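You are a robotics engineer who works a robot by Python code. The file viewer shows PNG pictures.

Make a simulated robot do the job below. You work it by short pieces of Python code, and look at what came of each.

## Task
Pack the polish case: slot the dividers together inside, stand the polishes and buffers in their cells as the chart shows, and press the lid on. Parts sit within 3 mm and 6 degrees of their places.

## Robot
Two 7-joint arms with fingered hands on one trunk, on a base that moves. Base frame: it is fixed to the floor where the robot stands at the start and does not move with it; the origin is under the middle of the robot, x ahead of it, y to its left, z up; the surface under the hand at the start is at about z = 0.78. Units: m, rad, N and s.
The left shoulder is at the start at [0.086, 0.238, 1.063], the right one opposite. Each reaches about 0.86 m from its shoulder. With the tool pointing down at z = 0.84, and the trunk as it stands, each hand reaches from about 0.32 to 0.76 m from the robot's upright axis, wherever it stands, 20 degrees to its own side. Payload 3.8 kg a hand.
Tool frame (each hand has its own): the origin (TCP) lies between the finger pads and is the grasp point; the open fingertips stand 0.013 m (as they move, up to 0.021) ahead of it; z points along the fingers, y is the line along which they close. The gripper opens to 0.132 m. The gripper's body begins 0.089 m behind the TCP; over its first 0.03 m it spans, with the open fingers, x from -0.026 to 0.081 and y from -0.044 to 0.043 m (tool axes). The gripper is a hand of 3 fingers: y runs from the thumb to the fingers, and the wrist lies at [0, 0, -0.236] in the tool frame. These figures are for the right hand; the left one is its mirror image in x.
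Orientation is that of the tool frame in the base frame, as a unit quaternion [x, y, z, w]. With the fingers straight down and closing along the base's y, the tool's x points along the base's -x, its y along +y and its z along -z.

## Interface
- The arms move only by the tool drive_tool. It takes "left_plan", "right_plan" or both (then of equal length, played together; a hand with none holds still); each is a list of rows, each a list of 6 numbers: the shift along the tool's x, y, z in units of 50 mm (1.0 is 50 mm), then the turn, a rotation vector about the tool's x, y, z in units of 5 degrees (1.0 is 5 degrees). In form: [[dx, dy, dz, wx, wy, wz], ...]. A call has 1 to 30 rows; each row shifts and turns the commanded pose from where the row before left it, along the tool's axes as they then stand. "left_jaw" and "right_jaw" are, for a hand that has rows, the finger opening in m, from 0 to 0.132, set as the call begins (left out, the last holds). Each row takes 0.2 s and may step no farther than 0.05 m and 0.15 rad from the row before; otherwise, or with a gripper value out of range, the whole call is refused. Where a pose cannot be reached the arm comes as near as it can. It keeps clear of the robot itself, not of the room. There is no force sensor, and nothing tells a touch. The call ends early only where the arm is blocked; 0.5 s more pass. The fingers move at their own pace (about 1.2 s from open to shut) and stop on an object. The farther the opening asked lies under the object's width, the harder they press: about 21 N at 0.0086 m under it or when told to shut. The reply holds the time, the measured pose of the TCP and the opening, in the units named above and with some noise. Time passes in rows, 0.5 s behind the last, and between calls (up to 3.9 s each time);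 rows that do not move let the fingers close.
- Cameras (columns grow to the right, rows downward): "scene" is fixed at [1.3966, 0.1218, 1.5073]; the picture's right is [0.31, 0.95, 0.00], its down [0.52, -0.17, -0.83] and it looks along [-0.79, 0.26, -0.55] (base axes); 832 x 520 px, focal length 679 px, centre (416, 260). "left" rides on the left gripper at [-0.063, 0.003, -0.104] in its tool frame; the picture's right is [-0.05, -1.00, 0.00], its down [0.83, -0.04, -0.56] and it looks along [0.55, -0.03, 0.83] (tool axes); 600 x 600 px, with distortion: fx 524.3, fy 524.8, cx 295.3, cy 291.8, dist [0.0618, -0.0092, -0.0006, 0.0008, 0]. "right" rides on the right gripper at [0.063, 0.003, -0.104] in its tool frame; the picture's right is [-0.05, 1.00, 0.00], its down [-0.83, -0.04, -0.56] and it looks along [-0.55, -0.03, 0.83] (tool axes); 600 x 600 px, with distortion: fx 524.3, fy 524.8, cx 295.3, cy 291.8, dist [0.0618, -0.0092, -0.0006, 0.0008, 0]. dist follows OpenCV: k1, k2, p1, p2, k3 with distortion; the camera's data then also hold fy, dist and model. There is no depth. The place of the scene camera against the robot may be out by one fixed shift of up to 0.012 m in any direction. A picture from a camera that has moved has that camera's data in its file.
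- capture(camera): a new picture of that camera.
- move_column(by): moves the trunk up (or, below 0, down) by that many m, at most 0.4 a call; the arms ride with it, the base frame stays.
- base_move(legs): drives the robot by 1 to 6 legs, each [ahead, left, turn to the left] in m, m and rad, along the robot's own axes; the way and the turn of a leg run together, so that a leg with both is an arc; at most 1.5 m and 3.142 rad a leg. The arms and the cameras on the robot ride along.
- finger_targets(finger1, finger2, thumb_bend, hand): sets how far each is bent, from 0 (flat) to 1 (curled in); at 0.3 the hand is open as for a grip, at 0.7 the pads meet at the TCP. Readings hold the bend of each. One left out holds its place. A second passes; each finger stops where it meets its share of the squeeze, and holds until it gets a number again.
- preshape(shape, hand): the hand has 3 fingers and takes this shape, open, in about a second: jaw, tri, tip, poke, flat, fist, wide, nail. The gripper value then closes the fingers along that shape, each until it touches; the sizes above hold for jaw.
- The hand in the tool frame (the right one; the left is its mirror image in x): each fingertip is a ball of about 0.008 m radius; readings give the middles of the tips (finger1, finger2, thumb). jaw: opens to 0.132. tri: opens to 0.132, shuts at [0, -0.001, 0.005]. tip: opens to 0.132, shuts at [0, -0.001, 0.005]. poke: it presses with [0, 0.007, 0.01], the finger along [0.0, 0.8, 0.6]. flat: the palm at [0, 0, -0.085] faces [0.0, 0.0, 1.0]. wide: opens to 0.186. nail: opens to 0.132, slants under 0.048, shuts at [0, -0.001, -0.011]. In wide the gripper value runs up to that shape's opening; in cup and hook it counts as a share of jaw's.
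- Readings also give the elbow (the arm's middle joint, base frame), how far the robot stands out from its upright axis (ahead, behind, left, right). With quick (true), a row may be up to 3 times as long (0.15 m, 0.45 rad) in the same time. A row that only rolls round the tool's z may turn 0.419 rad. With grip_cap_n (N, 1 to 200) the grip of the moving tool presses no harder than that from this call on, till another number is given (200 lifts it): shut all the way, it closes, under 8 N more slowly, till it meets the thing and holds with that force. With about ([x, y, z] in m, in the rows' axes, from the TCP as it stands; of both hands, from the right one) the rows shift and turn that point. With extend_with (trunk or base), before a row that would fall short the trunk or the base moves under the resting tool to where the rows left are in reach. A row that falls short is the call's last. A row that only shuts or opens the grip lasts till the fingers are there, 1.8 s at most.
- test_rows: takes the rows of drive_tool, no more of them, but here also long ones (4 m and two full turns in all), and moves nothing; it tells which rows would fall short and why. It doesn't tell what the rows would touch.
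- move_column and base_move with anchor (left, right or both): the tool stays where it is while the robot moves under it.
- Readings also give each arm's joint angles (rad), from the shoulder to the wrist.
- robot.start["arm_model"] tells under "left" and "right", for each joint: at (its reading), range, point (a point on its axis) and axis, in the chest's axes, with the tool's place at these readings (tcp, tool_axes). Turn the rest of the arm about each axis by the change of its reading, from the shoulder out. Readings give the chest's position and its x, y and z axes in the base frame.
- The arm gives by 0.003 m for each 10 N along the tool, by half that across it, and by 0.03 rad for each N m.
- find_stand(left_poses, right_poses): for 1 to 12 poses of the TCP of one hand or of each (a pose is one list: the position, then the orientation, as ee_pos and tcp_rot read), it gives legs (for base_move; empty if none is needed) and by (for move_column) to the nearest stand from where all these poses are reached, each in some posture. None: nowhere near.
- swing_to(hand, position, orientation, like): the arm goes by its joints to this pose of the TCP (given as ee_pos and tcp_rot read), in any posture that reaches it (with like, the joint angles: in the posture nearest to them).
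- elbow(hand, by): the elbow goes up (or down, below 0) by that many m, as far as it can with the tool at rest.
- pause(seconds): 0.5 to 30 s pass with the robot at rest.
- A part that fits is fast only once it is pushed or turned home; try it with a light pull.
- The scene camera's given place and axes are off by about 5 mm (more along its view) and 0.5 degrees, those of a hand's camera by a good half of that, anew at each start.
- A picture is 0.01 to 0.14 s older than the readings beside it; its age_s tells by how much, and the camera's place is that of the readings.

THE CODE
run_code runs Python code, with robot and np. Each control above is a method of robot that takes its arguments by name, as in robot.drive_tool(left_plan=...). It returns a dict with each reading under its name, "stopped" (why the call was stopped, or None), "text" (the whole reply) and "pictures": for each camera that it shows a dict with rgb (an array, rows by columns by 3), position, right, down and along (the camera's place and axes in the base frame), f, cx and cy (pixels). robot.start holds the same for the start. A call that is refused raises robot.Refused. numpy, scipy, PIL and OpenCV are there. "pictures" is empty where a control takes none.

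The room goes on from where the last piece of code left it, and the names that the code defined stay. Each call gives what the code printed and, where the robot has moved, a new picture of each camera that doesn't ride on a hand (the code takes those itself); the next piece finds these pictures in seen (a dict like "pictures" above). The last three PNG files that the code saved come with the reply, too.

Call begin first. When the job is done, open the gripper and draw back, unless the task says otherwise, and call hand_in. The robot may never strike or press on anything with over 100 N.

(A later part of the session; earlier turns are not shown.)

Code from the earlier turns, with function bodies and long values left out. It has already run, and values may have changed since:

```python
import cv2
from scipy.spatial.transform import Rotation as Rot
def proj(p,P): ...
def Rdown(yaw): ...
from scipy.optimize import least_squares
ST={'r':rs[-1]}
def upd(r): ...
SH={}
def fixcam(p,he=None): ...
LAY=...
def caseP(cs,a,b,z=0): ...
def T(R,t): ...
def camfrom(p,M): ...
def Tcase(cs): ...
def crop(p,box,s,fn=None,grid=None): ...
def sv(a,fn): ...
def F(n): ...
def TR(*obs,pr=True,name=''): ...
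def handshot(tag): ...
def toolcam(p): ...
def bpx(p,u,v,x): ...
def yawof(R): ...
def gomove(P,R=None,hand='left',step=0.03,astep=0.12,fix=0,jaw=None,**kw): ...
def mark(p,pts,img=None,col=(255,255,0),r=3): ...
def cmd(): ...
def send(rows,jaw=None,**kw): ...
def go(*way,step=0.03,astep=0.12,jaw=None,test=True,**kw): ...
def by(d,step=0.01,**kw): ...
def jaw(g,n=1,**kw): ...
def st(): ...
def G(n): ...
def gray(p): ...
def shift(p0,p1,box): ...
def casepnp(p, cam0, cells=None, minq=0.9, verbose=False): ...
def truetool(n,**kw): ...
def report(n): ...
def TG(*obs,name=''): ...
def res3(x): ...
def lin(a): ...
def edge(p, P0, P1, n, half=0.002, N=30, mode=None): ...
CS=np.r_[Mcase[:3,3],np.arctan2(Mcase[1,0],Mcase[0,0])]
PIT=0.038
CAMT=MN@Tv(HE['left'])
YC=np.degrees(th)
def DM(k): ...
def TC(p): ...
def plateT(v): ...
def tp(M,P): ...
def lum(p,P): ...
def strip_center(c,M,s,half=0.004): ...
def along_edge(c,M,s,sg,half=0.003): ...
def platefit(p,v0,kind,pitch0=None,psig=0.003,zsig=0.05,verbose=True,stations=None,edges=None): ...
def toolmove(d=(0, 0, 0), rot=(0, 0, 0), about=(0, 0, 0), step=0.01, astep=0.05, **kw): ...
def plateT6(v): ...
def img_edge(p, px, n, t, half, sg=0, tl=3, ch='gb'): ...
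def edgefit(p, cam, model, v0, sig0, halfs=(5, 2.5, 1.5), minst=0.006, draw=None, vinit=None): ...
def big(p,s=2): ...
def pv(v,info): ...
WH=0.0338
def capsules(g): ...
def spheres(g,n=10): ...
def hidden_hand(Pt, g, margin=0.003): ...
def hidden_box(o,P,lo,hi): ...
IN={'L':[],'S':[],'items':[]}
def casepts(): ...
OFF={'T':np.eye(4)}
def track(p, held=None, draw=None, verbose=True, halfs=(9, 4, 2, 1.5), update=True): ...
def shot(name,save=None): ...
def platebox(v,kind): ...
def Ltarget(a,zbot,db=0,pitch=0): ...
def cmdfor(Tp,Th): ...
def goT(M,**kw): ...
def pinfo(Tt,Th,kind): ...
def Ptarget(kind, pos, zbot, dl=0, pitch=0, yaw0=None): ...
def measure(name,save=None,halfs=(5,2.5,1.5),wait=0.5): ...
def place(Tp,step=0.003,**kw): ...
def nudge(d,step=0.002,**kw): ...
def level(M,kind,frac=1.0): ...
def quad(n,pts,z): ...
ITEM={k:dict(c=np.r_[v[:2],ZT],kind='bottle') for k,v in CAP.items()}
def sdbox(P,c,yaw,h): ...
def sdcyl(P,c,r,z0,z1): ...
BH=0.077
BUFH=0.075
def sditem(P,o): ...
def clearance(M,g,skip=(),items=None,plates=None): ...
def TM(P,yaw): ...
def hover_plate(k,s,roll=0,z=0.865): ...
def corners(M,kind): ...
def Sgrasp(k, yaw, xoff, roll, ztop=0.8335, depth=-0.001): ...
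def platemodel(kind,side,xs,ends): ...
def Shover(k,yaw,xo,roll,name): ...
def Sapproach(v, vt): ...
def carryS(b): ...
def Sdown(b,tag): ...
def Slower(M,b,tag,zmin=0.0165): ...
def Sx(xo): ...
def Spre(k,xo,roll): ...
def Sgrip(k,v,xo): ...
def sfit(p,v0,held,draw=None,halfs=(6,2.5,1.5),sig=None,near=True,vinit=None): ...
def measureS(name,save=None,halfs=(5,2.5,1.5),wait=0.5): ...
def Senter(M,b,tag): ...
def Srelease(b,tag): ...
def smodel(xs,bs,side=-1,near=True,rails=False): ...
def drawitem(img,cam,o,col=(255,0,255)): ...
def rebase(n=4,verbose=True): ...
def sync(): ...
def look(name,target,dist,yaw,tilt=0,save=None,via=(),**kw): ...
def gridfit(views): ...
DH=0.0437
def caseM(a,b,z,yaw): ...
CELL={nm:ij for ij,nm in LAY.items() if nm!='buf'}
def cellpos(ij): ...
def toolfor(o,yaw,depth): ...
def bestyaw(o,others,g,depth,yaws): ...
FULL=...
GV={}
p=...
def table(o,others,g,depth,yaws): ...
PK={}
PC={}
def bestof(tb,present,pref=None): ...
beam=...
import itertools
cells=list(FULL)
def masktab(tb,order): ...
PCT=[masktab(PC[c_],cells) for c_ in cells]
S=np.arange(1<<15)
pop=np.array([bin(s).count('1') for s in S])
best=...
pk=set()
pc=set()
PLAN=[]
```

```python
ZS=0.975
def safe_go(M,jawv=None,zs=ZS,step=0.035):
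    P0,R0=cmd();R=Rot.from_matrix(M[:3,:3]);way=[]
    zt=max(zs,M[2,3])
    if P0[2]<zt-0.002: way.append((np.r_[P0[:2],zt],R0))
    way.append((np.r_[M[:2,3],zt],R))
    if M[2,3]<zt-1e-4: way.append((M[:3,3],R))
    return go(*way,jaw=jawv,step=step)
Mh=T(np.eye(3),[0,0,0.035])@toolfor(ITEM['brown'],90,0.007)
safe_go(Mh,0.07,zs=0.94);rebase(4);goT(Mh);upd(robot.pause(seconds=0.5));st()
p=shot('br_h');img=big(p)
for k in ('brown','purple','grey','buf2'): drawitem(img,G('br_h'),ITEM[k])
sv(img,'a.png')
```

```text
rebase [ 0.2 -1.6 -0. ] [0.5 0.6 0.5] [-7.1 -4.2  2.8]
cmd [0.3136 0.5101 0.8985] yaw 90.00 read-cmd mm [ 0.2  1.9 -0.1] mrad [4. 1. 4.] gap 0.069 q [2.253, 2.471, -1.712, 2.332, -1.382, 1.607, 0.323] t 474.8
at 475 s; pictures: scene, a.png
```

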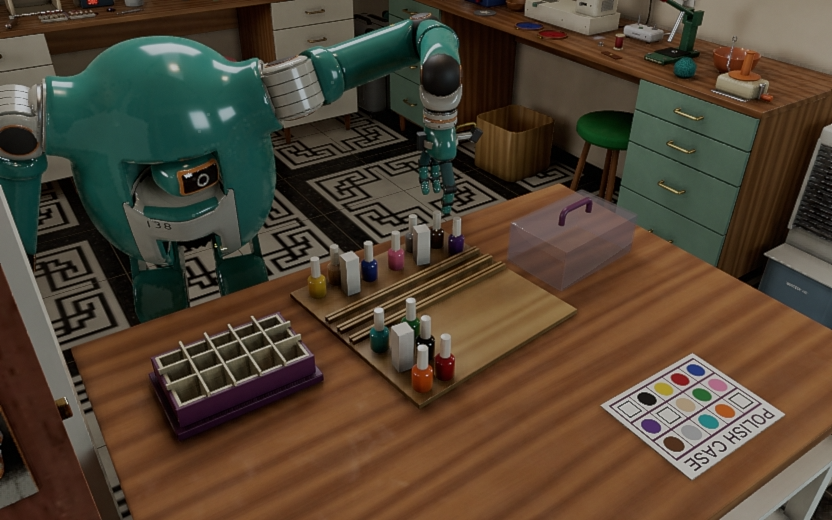

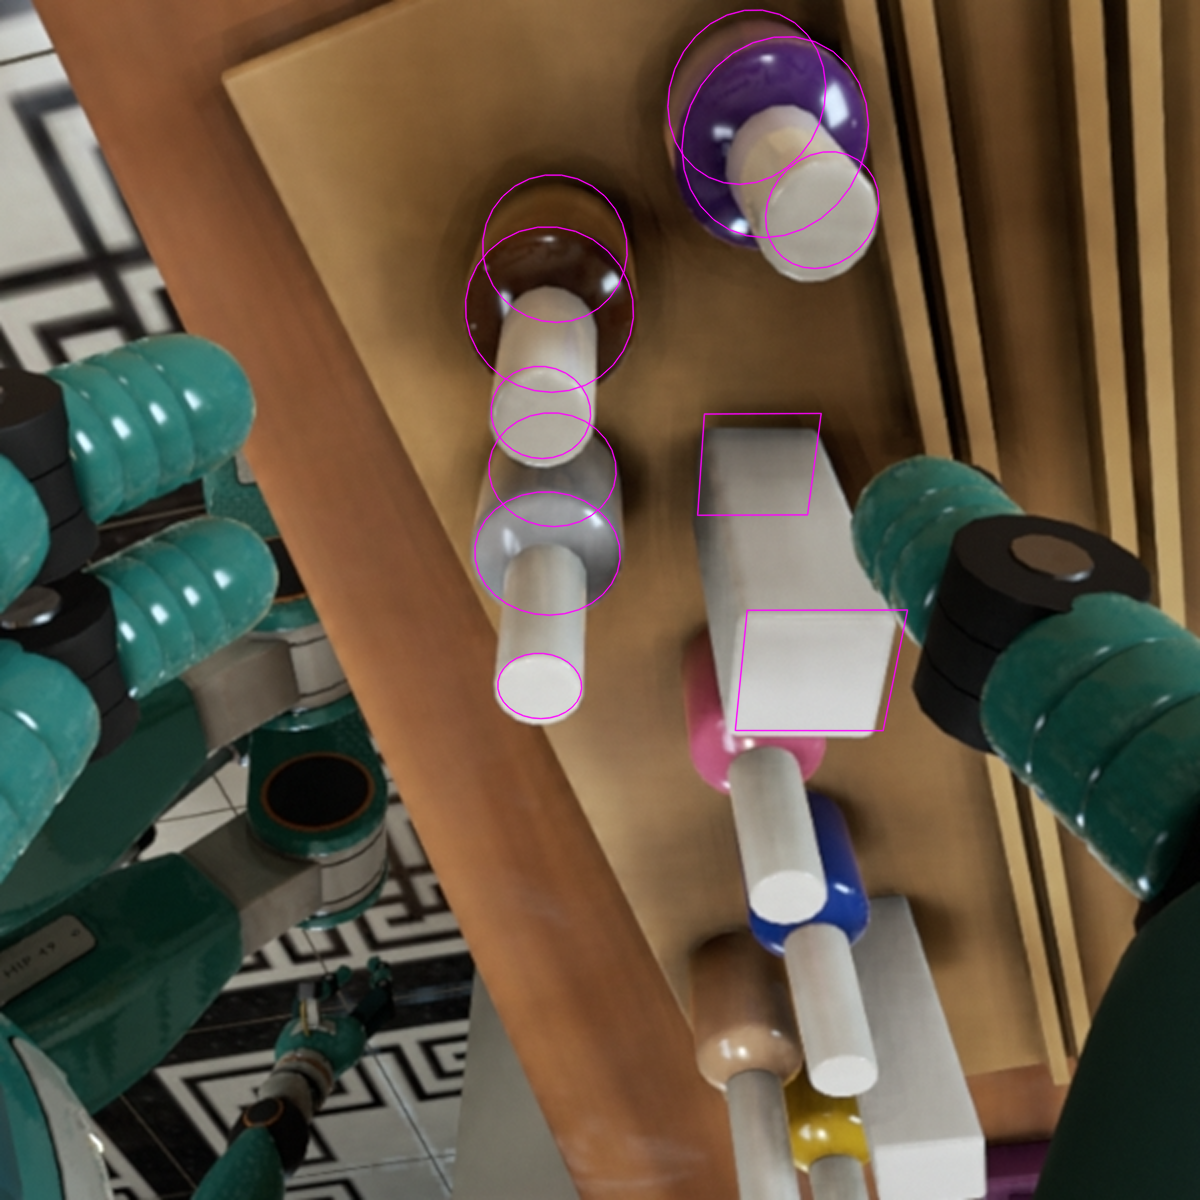

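```python
BP=dict(rt=0.0068,zt=0.0762,rb=0.0073,zb=0.0455,R=0.0145)
def bottle_feats(M,o,bp_=None,body=True,capsides=(0.2,0.4,0.6,0.8)):
    # M: bottle frame (origin at its base, z up) in the camera's parent frame; o: camera position there
    b=bp_ or BP;R=M[:3,:3];oc=R.T@(o-M[:3,3]);a0=np.arctan2(oc[1],oc[0]);d=np.hypot(oc[0],oc[1]);E=[]
    def ring(r,z,a,sg,sig):
        n=np.array([np.cos(a),np.sin(a),0]);t=np.array([-n[1],n[0],0]);E.append((tp(M,r*n+[0,0,z]),R@t,R@n,sg,sig,1))
    def side(r,z,s,sg,sig):
        a=a0+s*np.arccos(min(r/d,1));n=np.array([np.cos(a),np.sin(a),0]);E.append((tp(M,r*n+[0,0,z]),R[:,2].copy(),R@n,sg,sig,2))
    for a in np.radians([-60,-40,-20,0,20,40,60]): ring(b['rt'],b['zt'],a0+np.pi+a,0,0.4)
    for a in np.radians([-60,-40,-20,0,20,40,60]): ring(b['rb'],b['zb'],a0+a,0,0.4)
    for f in capsides:
        for s in (1,-1): side(b['rb']+(b['rt']+0.0002-b['rb'])*f,b['zb']+(b['zt']-b['zb'])*f,s,0,0.4)
    if body:
        for z in (0.008,0.014,0.02,0.026,0.032):
            for s in (1,-1): side(b['R'],z,s,0,0.6)
    return E
def single(cam,c0,draw=None):
    def model(v): return bottle_feats(T(np.eye(3),v[:3]),cam['position'])
    v,info=edgefit(cam,cam,model,c0,[0.003,0.003,0.002],halfs=(7,3,2),minst=0.004,draw=draw)
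    return v,info
sets=[('blue',['t1','t3','t5','t6','d1','d3','S2pre']),('pink',['t1','t2','t3','t4','t5','t6','d1','d3']),('purple',['t2','t4','t6','d1','d2','br_h','S2h2','S3h']),('green',['t1','t3','t5','S4g3','L1g3'])]
DATA=[];tiles=[]
for k,ns in sets:
    for n in ns:
        cam=fixcam(SH[n]);c0=ITEM[k]['c']+[0,0,0.0005]
        uvp=proj(cam,[c0,c0+[0,0,0.077]])
        if uvp.min()<15 or uvp.max()>585: continue
        img=big(cam);v,info=single(cam,c0,img)
        if info['n']<25 or info['med']>0.6: print('skip',k,n,info['n'],round(info['med'],2));continue
        E=bottle_feats(T(np.eye(3),v),cam['position']);Pa=proj(cam,[e[0] for e in E]);Pb=proj(cam,[e[0]+0.0005*e[1] for e in E]);t=Pb-Pa;t/=np.linalg.norm(t,axis=1)[:,None]
        DATA.append((k,n,cam,info['idx'],info['obs'],np.c_[t[:,1],-t[:,0]][info['idx']]))
        u,w=(uvp.mean(0)*2).astype(int);im_=cv2.copyMakeBorder(img,200,200,200,200,0)[w:w+400,u+50:u+350];tiles.append(im_)
ks=[k for k,_ in sets]
def fb(x):
    b=dict(rt=x[0],zt=x[1],rb=x[2],zb=x[3],R=x[4]);out=[]
    for j,(k,n,cam,idx,obs,nn) in enumerate(DATA):
        c=np.r_[x[5+2*ks.index(k):7+2*ks.index(k)],0.7895]+x[13+3*j:16+3*j]
        E=bottle_feats(T(np.eye(3),c),cam['position'],b);r=((proj(cam,[E[i][0] for i in idx])-obs)*nn).sum(1)/0.3
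        out.append(np.sign(r)*np.sqrt(4*np.log1p(r*r/4)))
    return np.concatenate(out+[x[13:]/0.0008])
x0=np.r_[list(BP.values()),np.concatenate([ITEM[k]['c'][:2] for k in ks]),np.zeros(3*len(DATA))]
oo=least_squares(fb,x0,x_scale=0.001,max_nfev=25);print(len(DATA),oo.x[:13]*1000,np.sqrt(np.diag(np.linalg.inv(oo.jac.T@oo.jac)))[:5]*1000)
BP=dict(zip(BP,oo.x[:5]))
for k in ks: ITEM[k]['c'][:2]=oo.x[5+2*ks.index(k):7+2*ks.index(k)]
sv(np.vstack([np.hstack(tiles[0:10:2]),np.hstack(tiles[-10::2])]),'a.png')
```

```text
skip blue t5 24 0.33
skip blue d3 24 0.37
skip pink t1 24 0.39
skip purple S2h2 19 0.53
23 [  7.2004  76.3022   7.8641  42.8186  15.146  382.3916 355.5379 361.1133 412.5672 344.7582 539.3143 569.1495 377.4765] [0.024  0.2996 0.0257 0.349  0.0247]
at 475 s; pictures: a.png
```

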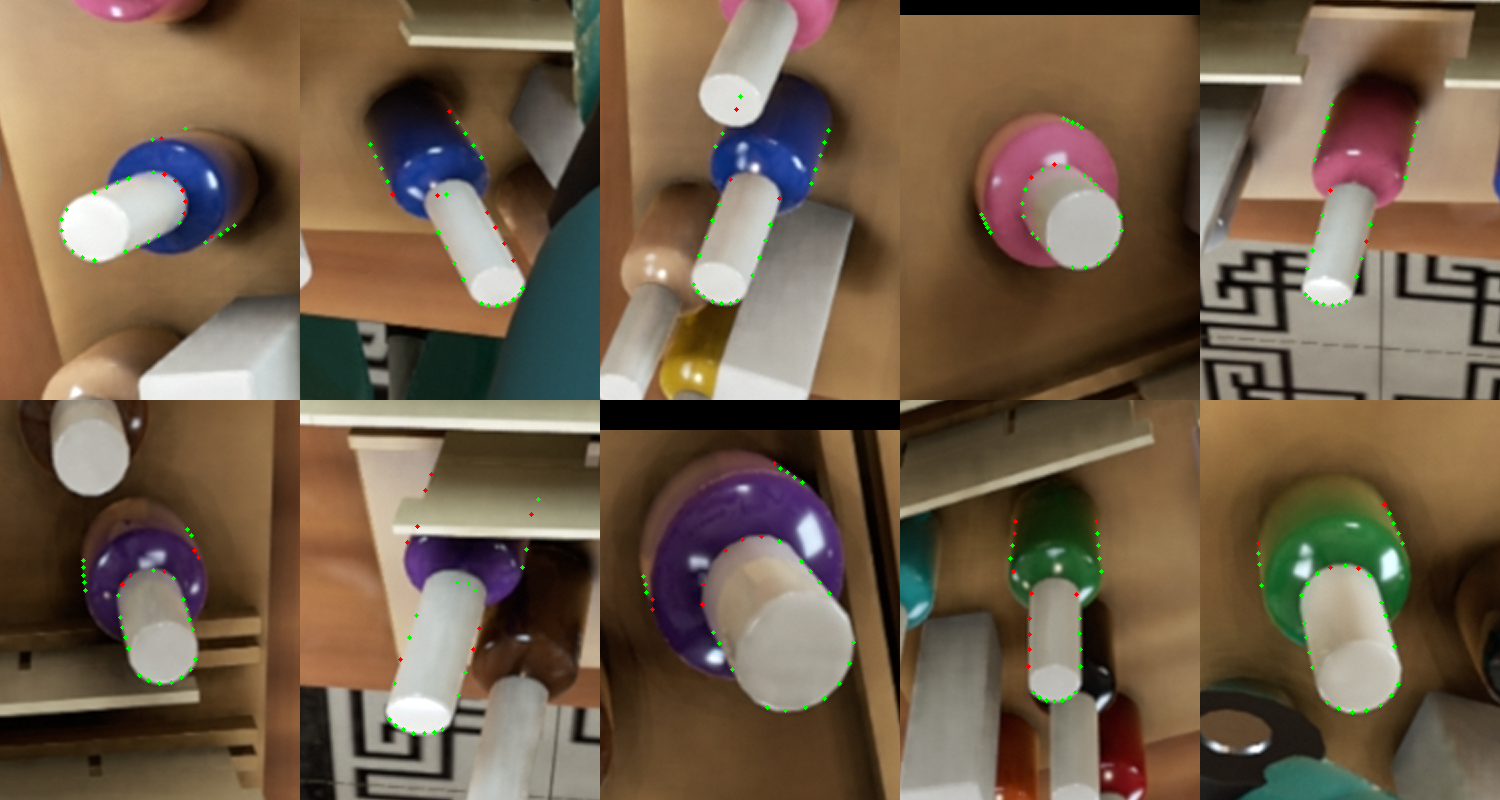

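```python
DATA=[]
for k,ns in sets:
    for n in ns:
        cam=fixcam(SH[n]);c0=np.r_[ITEM[k]['c'][:2],0.7895]
        uvp=proj(cam,[c0,c0+[0,0,0.077]])
        if uvp.min()<15 or uvp.max()>585: continue
        v,info=single(cam,c0)
        if info['n']<26 or info['med']>0.4: continue
        E=bottle_feats(T(np.eye(3),v),cam['position']);Pa=proj(cam,[e[0] for e in E]);Pb=proj(cam,[e[0]+0.0005*e[1] for e in E]);t=Pb-Pa;t/=np.linalg.norm(t,axis=1)[:,None]
        DATA.append((k,n,cam,info['idx'],info['obs'],np.c_[t[:,1],-t[:,0]][info['idx']]))
x0=np.r_[list(BP.values()),np.concatenate([ITEM[k]['c'][:2] for k in ks]),np.zeros(3*len(DATA))]
oo=least_squares(fb,x0,x_scale=0.001,max_nfev=25);print(len(DATA),oo.x[:5]*1000)
BP=dict(zip(BP,oo.x[:5]));BH=0.0767;ZT=0.7895
for o in ITEM.values(): o['c'][2]=ZT
def sditem(P,o):
    if o['kind']=='bottle': return np.minimum(sdcyl(P,o['c'],0.0074,0.04,BH),sdcyl(P,o['c'],0.0151,0,0.044))
    return sdbox(P,o['c'],o['yaw'],np.array([.0126,.0126,BUFH/2]))
# object frame in the tool: v = x,y,z of the middle of the top, tilt about x, tilt about y, yaw ; the object's z is up
FLIP=np.diag([1.,-1,-1])
def objT(v,h): 
    R=(Rot.from_euler('x',v[3])*Rot.from_euler('y',v[4])*Rot.from_euler('z',v[5])).as_matrix()@FLIP
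    return T(R,np.array(v[:3])-R[:,2]*h)
def bfit(p,v0,sig,halfs=(8,3,1.5),draw=None,body=True,hide=None):
    M0=objT(v0,BH);E0=bottle_feats(M0,CAMT[:3,3],body=body);P=np.array([e[0] for e in E0])
    hid=hidden_hand(P,p['gap'],0.0015)
    if hide is not None: hid|=hide(P)
    def model(v):
        E=bottle_feats(objT(v,BH),CAMT[:3,3],body=body)
        return [e if not h else e[:4]+(0,)+e[5:] for e,h in zip(E,hid)]
    v,info=edgefit(p,TC(p),model,v0,sig,halfs=halfs,minst=0.003,draw=draw)
    print('top',np.round(v[:3]*1000,2),'tilt',np.round(np.degrees(v[3:5]),2),'base',np.round(objT(v,BH)[:3,3]*1000,2),'n',info['n'],'/',int((~hid).sum()),'med %.2f'%info['med'],'out',info['out'],'sd',np.round(info['sd'][:5]*[1e3,1e3,1e3,57.3,57.3],2))
    return v,info
def predict(p,o):
    h=BH if o['kind']=='bottle' else BUFH
    P=tp(np.linalg.inv(p['cmd']),o['c']+[0,0,h])
    return np.r_[P,0,0,0]
p=SH['br_h'];img=big(p);v0=predict(p,ITEM['brown']);print(v0)
v,_=bfit(p,v0,[0.003,0.003,0.001,0.004,0.004,1e-4],draw=img)
VT=np.array([0,0.003,0.0045-0.007])
jaw(0.018,n=3,grip_cap_n=8)
toolmove(v[:3]-VT-[0,0,0.016]);upd(robot.pause(seconds=0.5))
p=shot('br_h2');img2=big(p);v,_=bfit(p,np.r_[VT+[0,0,0.016],0,0,0],[0.003,0.003,0.001,0.004,0.004,1e-4],draw=img2)
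sv(np.hstack([img[100:800,300:850],img2[100:800,300:850]]),'a.png')
```

```text
27 [ 7.2339 75.9657  7.8638 41.7203 15.2122]
[0.     0.0035 0.0323 0.     0.     0.    ]
top [ 1.43  3.38 32.54] tilt [0.03 0.13] base [  1.6    3.35 109.24] n 31 / 32 med 0.13 out 3 sd [0.24 0.05 0.45 0.1  0.19]
top [-0.27  2.62 13.88] tilt [-0.01  0.09] base [-0.15  2.63 90.58] n 30 / 30 med 0.21 out 5 sd [0.24 0.05 0.4  0.09 0.19]
at 479 s; pictures: scene, a.png
```

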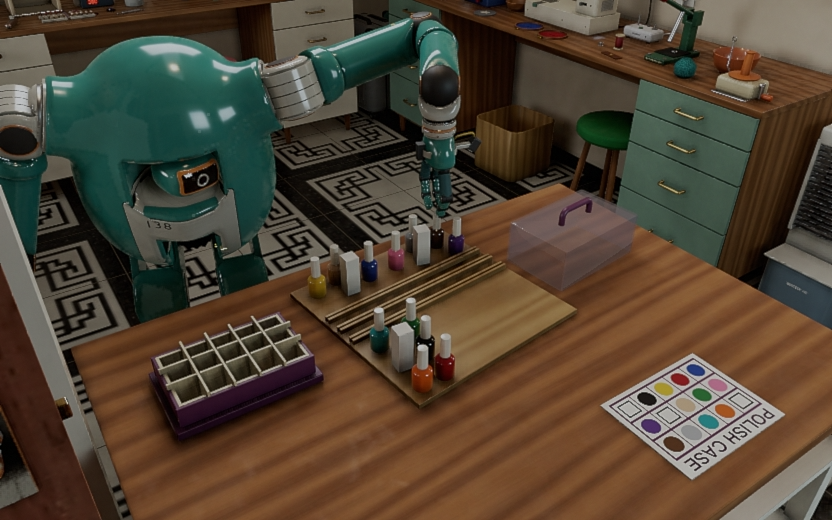

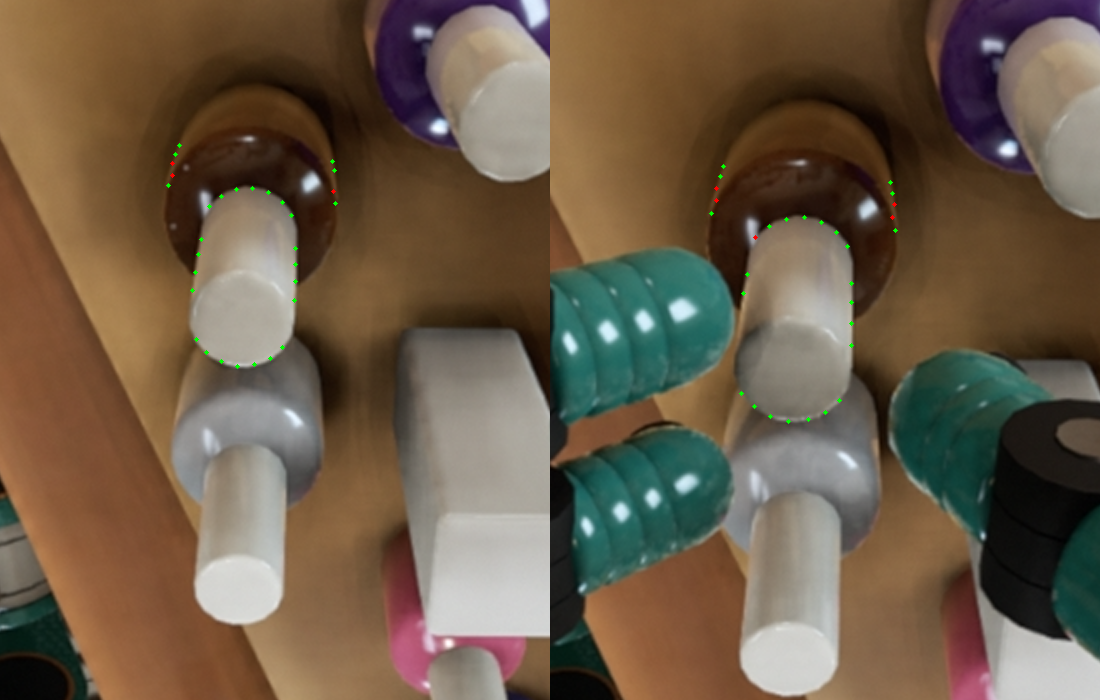

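```python
toolmove(v[:3]-VT,step=0.006);upd(robot.pause(seconds=0.5))
p=shot('br_g0');i0=big(p);v,_=bfit(p,np.r_[VT,0,0,0],[0.003,0.003,0.001,0.004,0.004,1e-4],draw=i0,halfs=(6,3,1.5))
jaw(0.0,n=2,grip_cap_n=8);st();print(ST['r']['left_fingertips'])
p=shot('br_g1');i1=big(p);v1,_=bfit(p,v,[0.003,0.003,0.0007,0.03,0.03,1e-4],draw=i1)
by([0,0,0.02],step=0.007);upd(robot.pause(seconds=0.5));st()
p=shot('br_g2');i2=big(p);v2,_=bfit(p,v1,[0.003,0.003,0.0007,0.03,0.03,1e-4],draw=i2)
sv(np.hstack([i[100:800,350:800] for i in (i0,i1,i2)]),'a.png')
```

```text
top [ 0.39  2.75 -2.19] tilt [0.04 0.01] base [ 0.4   2.7  74.51] n 27 / 29 med 0.13 out 4 sd [0.24 0.05 0.33 0.09 0.2 ]
cmd [0.3136 0.509  0.8631] yaw 90.00 read-cmd mm [-0.4  0.4  1.8] mrad [4. 1. 4.] gap 0.0075 q [2.236, 2.47, -1.831, 2.353, -1.468, 1.503, 0.328] t 481.4
[[-0.0126, 0.0119, 0.0056], [0.0123, 0.0116, 0.0047], [-0.0004, -0.0107, 0.0032]]
top [ 0.32  3.14 -2.39] tilt [ 1.13 -0.41] base [-0.23  1.62 74.3 ] n 21 / 22 med 0.14 out 4 sd [0.46 0.07 0.6  0.11 0.43]
cmd [0.3136 0.509  0.8831] yaw 90.00 read-cmd mm [ 0.8  0.8 -0.9] mrad [4. 1. 4.] gap 0.0072 q [2.239, 2.473, -1.761, 2.346, -1.419, 1.557, 0.325] t 482.8
top [-0.12  3.32 -2.46] tilt [2.2  0.31] base [ 0.3   0.37 74.18] n 20 / 22 med 0.23 out 5 sd [0.46 0.07 0.61 0.13 0.42]
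at 483 s; pictures: scene, a.png
```

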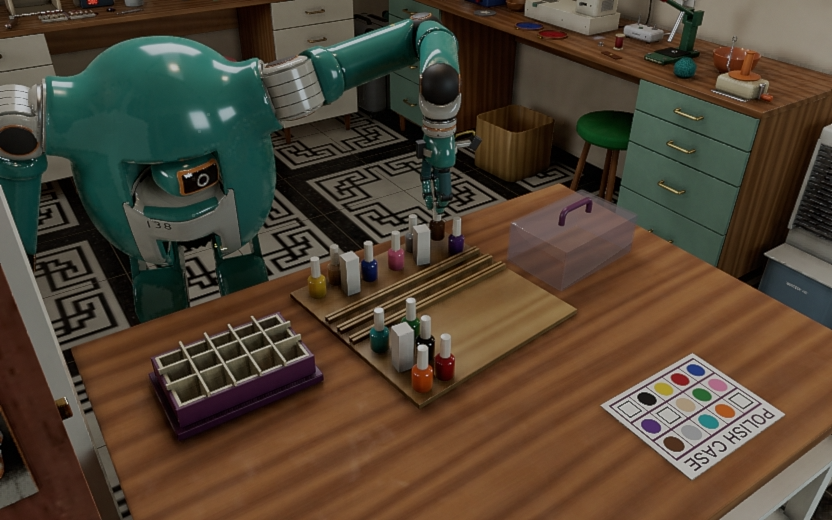

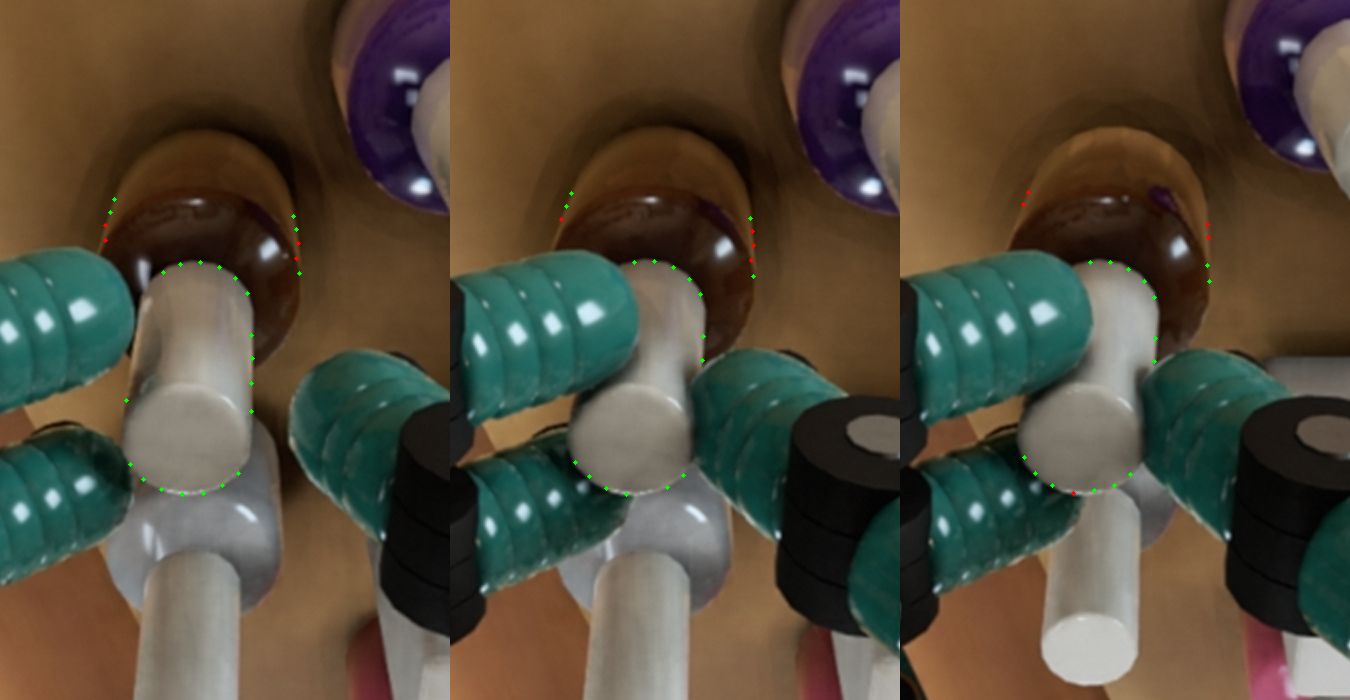

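```python
p=SH['br_g0'];M0=objT(v,BH);oc=M0[:3,:3].T@(CAMT[:3,3]-M0[:3,3]);a0=np.arctan2(oc[1],oc[0])
for a in np.radians([-50,-25,0,25,50]):
    n=np.array([np.cos(a0+a),np.sin(a0+a),0]);t=np.array([-n[1],n[0],0]);P=0.0145*n+[0,0,0.001]
    A_,B2,C2=proj(TC(p),tp(M0,[P,P+0.0005*t,P+0.001*n]));tt=(B2-A_)/np.linalg.norm(B2-A_);nn=np.array([tt[1],-tt[0]]);nn*=np.sign(nn@(C2-A_))
    o=img_edge(p,A_,nn,tt,6,0,2);print(o and np.round([o[0]/(nn@(C2-A_)),o[1]],3),end=' ')
HB={'v':v2.copy(),'kind':'bottle'}
def heldbox():
    h=BH if HB['kind']=='bottle' else BUFH
    M=objT(HB['v'],h)
    return [(M,[-.017,-.017,-.001],[.017,.017,.046]),(M,[-.0095,-.0095,0],[.0095,.0095,h+.001])] if HB['kind']=='bottle' else [(M,[-.0145,-.0145,-.001],[.0145,.0145,h+.001])]
def case_hide(Tt):
    def f(P):
        Q=tp(Tt,P);o=tp(Tt,CAMT[:3,3]);hid=np.zeros(len(P),bool);m=0.001
        for a in IN['L']: hid|=hidden_box(o,Q,[a-.0015-m,-.104,0],[a+.0015+m,.104,DH+m])
        for b in IN['S']: hid|=hidden_box(o,Q,[-.066,b-.0015-m,0],[.066,b+.0015+m,DH+m])
        for lo,hi in [([-.07,.0935-m,0],[.07,.103,WH]),([-.07,-.103,0],[.07,-.0935+m,WH]),([.0555-m,-.1,0],[.065,.1,WH]),([-.065,-.1,0],[-.0555+m,.1,WH])]: hid|=hidden_box(o,Q,lo,hi)
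        for (i,j) in IN['items']:
            c=np.array([(i-1)*PIT,(2-j)*PIT,0])
            hid|=hidden_box(o,Q,c+[-.0145,-.0145,0],c+[.0145,.0145,.077 if LAY[(i,j)]=='buf' else .043])|hidden_box(o,Q,c+[-.008,-.008,0],c+[.008,.008,.078])
        return hid
    return f
def measureB(name,ij,save=None,halfs=(6,3,1.5),wait=0.5):
    if wait: upd(robot.pause(seconds=wait))
    p=shot(name);img=big(p)
    Tt=track(p,heldbox(),draw=img,halfs=halfs)
    if HB['kind']=='bottle': v,_=bfit(p,HB['v'],[0.001,0.002,0.0003,0.02,0.015,1e-4],halfs=(5,2.5,1.5),draw=img,hide=case_hide(Tt));h=BH
    else: v,_=ufit(p,HB['v'],[0.001,0.002,0.0003,0.02,0.015,0.02],halfs=(4,2.5,1.5),draw=img,hide=case_hide(Tt));h=BUFH
    HB['v']=v
    M=Tt@objT(v,h);c=np.array([(ij[0]-1)*PIT,(2-ij[1])*PIT,0])
    print('  base-cell',np.round((M[:3,3]-c)*1000,2),'lean',np.round(np.degrees(M[:2,2]),2),'yaw %.1f'%((np.degrees(np.arctan2(M[1,0],M[0,0]))+45)%90-45))
    if save: sv(img,save)
    return M
def objtarget(ij,z,yaw):
    h=BH if HB['kind']=='bottle' else BUFH
    Mo=T(Rdown(yaw).as_matrix()@FLIP,np.array([(ij[0]-1)*PIT,(2-ij[1])*PIT,z]))
    return np.linalg.inv(OFF['T'])@Tcase(CS)@Mo@np.linalg.inv(objT(HB['v'],h))
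OFF['T']=np.eye(4)
ij=CELL['brown']
safe_go(objtarget(ij,0.058,75));sync()
M=measureB('br_p0',ij,'a.png',halfs=(8,4,1.5))
```

```text
[0.124 0.015] [-0.158  0.017] [-0.238  0.012] [-0.4    0.011] [-0.382  0.012] OFF [ 0.0001  0.0022 -0.0053] [ 0.0033  0.004  -0.0023] about the tool's z of: [3.84, -2.094]
trunk travel left (down, up): [-0.367, 0.115]
robot x, y, heading: [0.0487, 0.0436, 0.003]
stands out: [0.653, 0.28, 0.303, 0.529]
chest position: [0.0911, 0.0423, 1.0666]
chest axes: [[0.8867, 0.0022, -0.4624], [-0.0025, 1.0, -0.0001], [0.4624, 0.0012, 0.8867]]
track d [ 1.19 -0.05 -1.08] [ 0.8 -2.6 -0.1] n 28 / 31 med 0.10 out 0 sd [0.46 0.24 0.26 2.13 3.6  1.21]
top [ 0.06  3.08 -2.54] tilt [ 2.65 -0.01] base [ 0.05 -0.46 74.08] n 21 / 22 med 0.17 out 3 sd [0.22 0.06 0.28 0.11 0.24]
  base-cell [ 1.28  1.44 53.88] lean [-0.43 -0.57] yaw -15.1
at 488 s; pictures: scene, a.png
```

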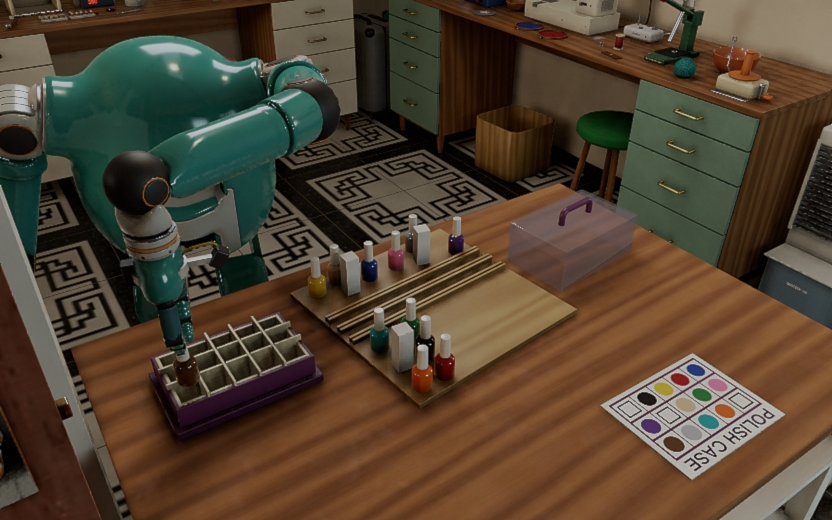

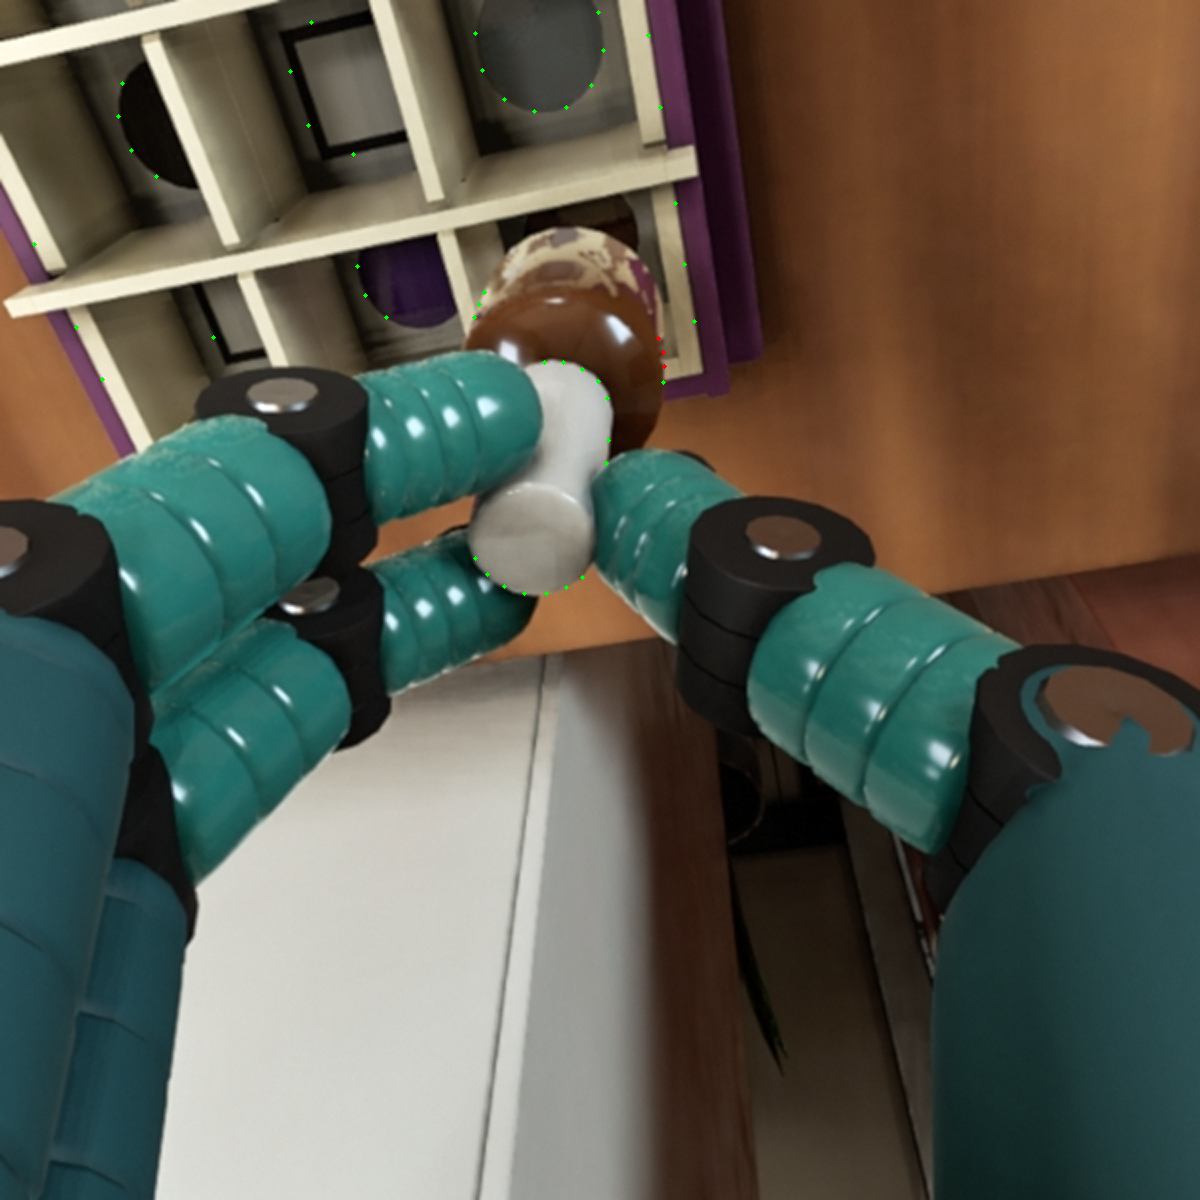

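```python
def off_of(M,ij): return M[:3,3]-np.array([(ij[0]-1)*PIT,(2-ij[1])*PIT,0])
def Bplace(M,ij,yaw,tag,grel):
    goT(objtarget(ij,0.049,yaw),step=0.005,astep=0.02,test=False);M=measureB(tag+'1',ij)
    for k in range(3):
        e=off_of(M,ij)
        if max(abs(e[:2]))<0.0011: break
        nudge([-e[0],-e[1],0]);M=measureB(tag+'1%d'%k,ij)
    e=off_of(M,ij);assert max(abs(e[:2]))<0.0018 and max(abs(M[:2,2]))<0.03
    v0=HB['v'].copy()
    nudge([-0.6*e[0],-0.6*e[1],0.036-e[2]],step=0.005);M=measureB(tag+'2',ij,wait=0)
    e=off_of(M,ij);assert e[2]<0.039 and abs(HB['v'][3]-v0[3])<0.03
    nudge([-0.6*e[0],-0.6*e[1],0.004-e[2]],step=0.008);M=measureB(tag+'3',ij)
    e=off_of(M,ij);assert e[2]<0.007
    nudge([-0.7*e[0],-0.7*e[1],-0.0009-e[2]],step=0.002);M=measureB(tag+'4',ij,'b.png')
    e=off_of(M,ij)
    if e[2]>0.0008: nudge([0,0,-e[2]]);M=measureB(tag+'5',ij,'b.png')
    jaw(grel,n=3)
    p=shot(tag+'6');img=big(p);Tt=track(p,heldbox(),draw=img)
    if HB['kind']=='bottle': v,_=bfit(p,HB['v'],[0.003,0.003,0.0005,0.03,0.015,1e-4],halfs=(7,3,1.5),draw=img,hide=case_hide(Tt));h=BH
    else: v,_=ufit(p,HB['v'],[0.003,0.003,0.0005,0.03,0.015,0.03],halfs=(6,3,1.5),draw=img,hide=case_hide(Tt));h=BUFH
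    M=Tt@objT(v,h);print('  RELEASED top-cell',np.round(off_of(M@T(np.eye(3),[0,0,h]),ij)*1000,2),'lean',np.round(np.degrees(M[:2,2]),2),'yaw %.1f'%((np.degrees(np.arctan2(M[1,0],M[0,0]))+45)%90-45))
    sv(img,'c.png');IN['items'].append(ij)
    by([0,0,0.015],step=0.005);by([0,0,0.03],step=0.015)
Bplace(M,ij,75,'br_q',0.015);del ITEM['brown']
```

```text
track d [ 0.32 -0.15 -0.84] [ 1.9 -3.7  1.8] n 28 / 31 med 0.07 out 0 sd [0.44 0.23 0.25 2.06 3.5  1.06]
top [ 0.01  3.05 -2.58] tilt [2.52 0.05] base [ 0.07 -0.32 74.04] n 21 / 21 med 0.16 out 3 sd [0.22 0.07 0.28 0.11 0.24]
  base-cell [ 0.18 -0.12 49.87] lean [-0.03 -0.15] yaw -15.1
track d [-0.04 -0.34  0.12] [ 0.8 -3.1  0.3] n 22 / 25 med 0.08 out 0 sd [0.43 0.22 0.31 2.36 3.87 1.26]
top [ 0.16  2.23 -2.6 ] tilt [-0.32 -0.09] base [ 0.04  2.66 74.1 ] n 21 / 21 med 0.14 out 3 sd [0.22 0.07 0.28 0.11 0.24]
  base-cell [-2.33  1.06 35.94] lean [ 2.59 -1.19] yaw -15.1
Traceback (most recent call last):
  File "code94", line 25, in <module>
    Bplace(M,ij,75,'br_q',0.015);del ITEM['brown']
    ~~~~~~^^^^^^^^^^^^^^^^^^^^^^
  File "code94", line 12, in Bplace
    e=off_of(M,ij);assert e[2]<0.039 and abs(HB['v'][3]-v0[3])<0.03
                          ^^^^^^^^^^^^^^^^^^^^^^^^^^^^^^^^^^^^^^^^^
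AssertionError
at 490 s; pictures: scene
```

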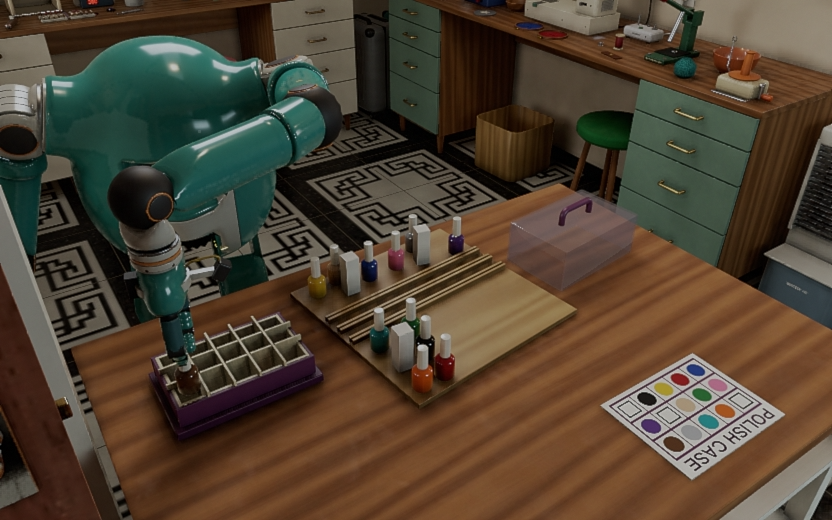

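```python
upd(robot.pause(seconds=0.5));p=shot('br_x');st()
sv(np.hstack([np.array(crop(SH[n],(200,90,360,320),3)) for n in ('br_q1','br_q2','br_x')]),'a.png')
print(ST['r']['left_fingertips'])
```

```text
cmd [0.6383 0.0325 0.9096] yaw 90.89 read-cmd mm [ 0.4  1.6 -3.4] mrad [ 9.  2. -5.] gap 0.0073 q [2.225, 0.529, -1.487, 1.018, -1.285, 1.585, 0.97] t 490.9
[[-0.0132, 0.0097, 0.0046], [0.0119, 0.0083, 0.0038], [-0.0002, -0.0121, 0.0037]]
at 491 s; pictures: scene, a.png
```

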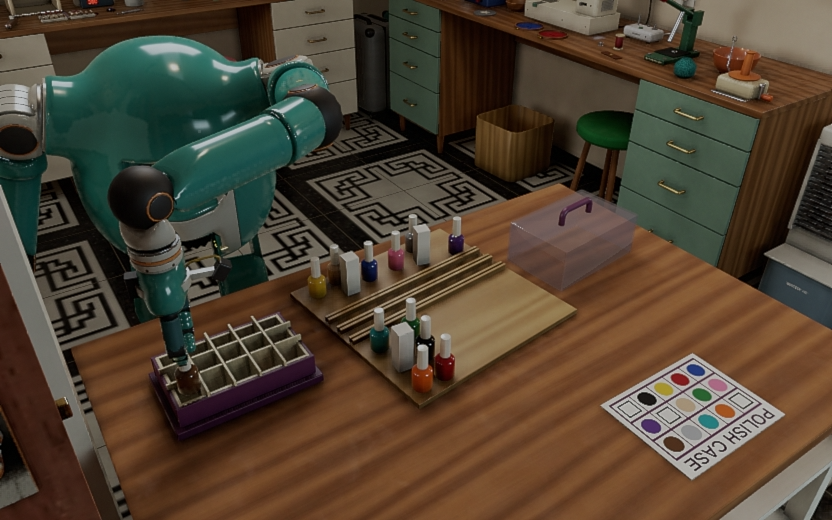

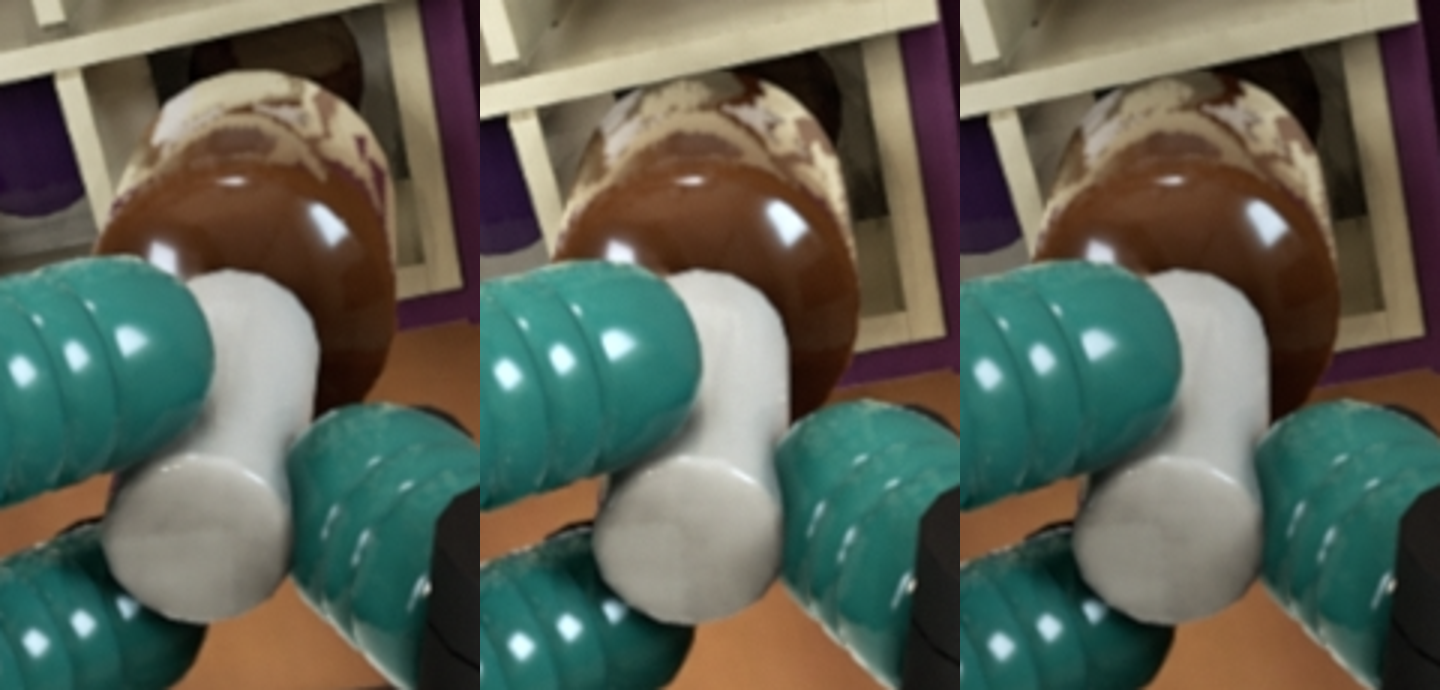

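```python
def Bfix(M,ij,yaw,z):
    # straighten if it leans, else only shift
    e=off_of(M,ij)
    if np.hypot(*M[:2,2])>np.radians(1.3) or (HB['kind']=='buf' and abs((np.degrees(np.arctan2(M[1,0],M[0,0]))+45)%90-45)>1.5):
        goT(objtarget(ij,e[2],yaw),step=0.002,astep=0.02,test=False);nudge([0,0,z-e[2]],step=0.006)
    else:
        g=0.8 if np.hypot(*e[:2])>0.0007 else 0
        nudge([-g*e[0],-g*e[1],z-e[2]],step=0.006)
def Bfinish(M,ij,yaw,tag,grel):
    for k in range(10):
        e=off_of(M,ij);lat=max(abs(e[:2]))
        if e[2]>0.046: z=0.036 if lat<0.0013 else 0.049
        elif e[2]>0.025: z=0.018
        elif e[2]>0.006: z=0.003
        elif lat>0.0011 and k<8: z=0.002
        else: break
        Bfix(M,ij,yaw,z);M=measureB(tag+'s%d'%k,ij)
    e=off_of(M,ij);assert e[2]<0.006
    g=0.7 if np.hypot(*e[:2])>0.0007 else 0
    nudge([-g*e[0],-g*e[1],-0.0012-e[2]],step=0.002);M=measureB(tag+'4',ij,'b.png')
    e=off_of(M,ij)
    if e[2]>0.0008: nudge([0,0,-e[2]]);M=measureB(tag+'5',ij,'b.png')
    jaw(grel,n=3)
    p=shot(tag+'6');img=big(p);Tt=track(p,heldbox(),draw=img)
    if HB['kind']=='bottle': v,_=bfit(p,HB['v'],[0.003,0.003,0.0005,0.03,0.015,1e-4],halfs=(7,3,1.5),draw=img,hide=case_hide(Tt));h=BH
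    else: v,_=ufit(p,HB['v'],[0.003,0.003,0.0005,0.03,0.015,0.03],halfs=(6,3,1.5),draw=img,hide=case_hide(Tt));h=BUFH
    M=Tt@objT(v,h);print('  RELEASED top-cell',np.round(off_of(M@T(np.eye(3),[0,0,h]),ij)*1000,2),'lean',np.round(np.degrees(M[:2,2]),2),'yaw %.1f'%((np.degrees(np.arctan2(M[1,0],M[0,0]))+45)%90-45))
    sv(img,'c.png');IN['items'].append(ij)
    by([0,0,0.015],step=0.005);by([0,0,0.03],step=0.015)
M=measureB('br_y',ij,wait=0)
Bfinish(M,ij,75,'br_q',0.015);del ITEM['brown']
```

```text
track d [ 0.15 -0.1  -0.15] [-0.1 -1.2 -0.5] n 22 / 25 med 0.08 out 0 sd [0.42 0.22 0.31 2.34 3.86 1.26]
top [ 0.18  2.22 -2.61] tilt [-0.33 -0.15] base [-0.02  2.67 74.09] n 22 / 23 med 0.18 out 4 sd [0.22 0.06 0.28 0.11 0.24]
  base-cell [-2.24  1.03 36.09] lean [ 2.57 -1.31] yaw -15.1
track d [ 0.31  0.6  -0.39] [ 0.1  0.4 -1.1] n 17 / 21 med 0.07 out 0 sd [0.52 0.22 0.39 2.88 5.59 1.55]
top [-0.15  2.9  -2.53] tilt [2.27 0.73] base [ 0.83 -0.13 74.1 ] n 20 / 21 med 0.18 out 1 sd [0.22 0.06 0.28 0.11 0.24]
  base-cell [ 1.88 -1.47 18.4 ] lean [-2.29  1.54] yaw -15.0
OFF [-0.0009 -0.001  -0.0052] [0.0097 0.0005 0.0001] rn about the tool's z of: [4.014, -2.094]
trunk travel left (down, up): [-0.367, 0.115]
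robot x, y, heading: [0.0487, 0.0436, 0.003]
stands out: [0.651, 0.28, 0.305, 0.529]
chest position: [0.0912, 0.0422, 1.0661]
chest axes: [[0.8863, 0.0023, -0.4631], [-0.0025, 1.0, 0.0], [0.4631, 0.0011, 0.8863]]
track d [0.38 0.54 0.51] [ 1.2 -0.2 -2. ] n 17 / 20 med 0.08 out 0 sd [0.44 0.17 0.38 2.68 5.62 1.56]
top [ 0.02  2.81 -2.61] tilt [ 1.95 -0.05] base [-0.05  0.2  74.05] n 18 / 19 med 0.20 out 0 sd [0.22 0.07 0.28 0.12 0.25]
  base-cell [-0.59  0.91  2.58] lean [ 0.04 -0.83] yaw -14.9
track d [-0.77 -0.28 -0.45] [ 0.5 -0.8  0.2] n 17 / 19 med 0.11 out 0 sd [0.42 0.16 0.38 2.66 5.62 1.54]
top [ 0.05  2.85 -2.6 ] tilt [2.03 0.33] base [ 0.48  0.13 74.06] n 17 / 17 med 0.15 out 0 sd [0.22 0.07 0.28 0.14 0.25]
  base-cell [ 0.3   0.5  -0.77] lean [ 0.01 -0.49] yaw -14.9
track d [-0.06 -0.01 -0.06] [ 0.1 -0.1 -0.1] n 16 / 19 med 0.10 out 0 sd [0.42 0.16 0.38 2.66 5.62 1.74]
top [-0.23  3.44 -2.72] tilt [2.46 0.46] base [ 0.38  0.15 73.91] n 22 / 24 med 0.17 out 2 sd [0.33 0.06 0.43 0.13 0.31]
  RELEASED top-cell [-0.15  0.33 76.14] lean [-0.37 -0.26] yaw -14.9
at 500 s; pictures: scene, b.png, c.png
```

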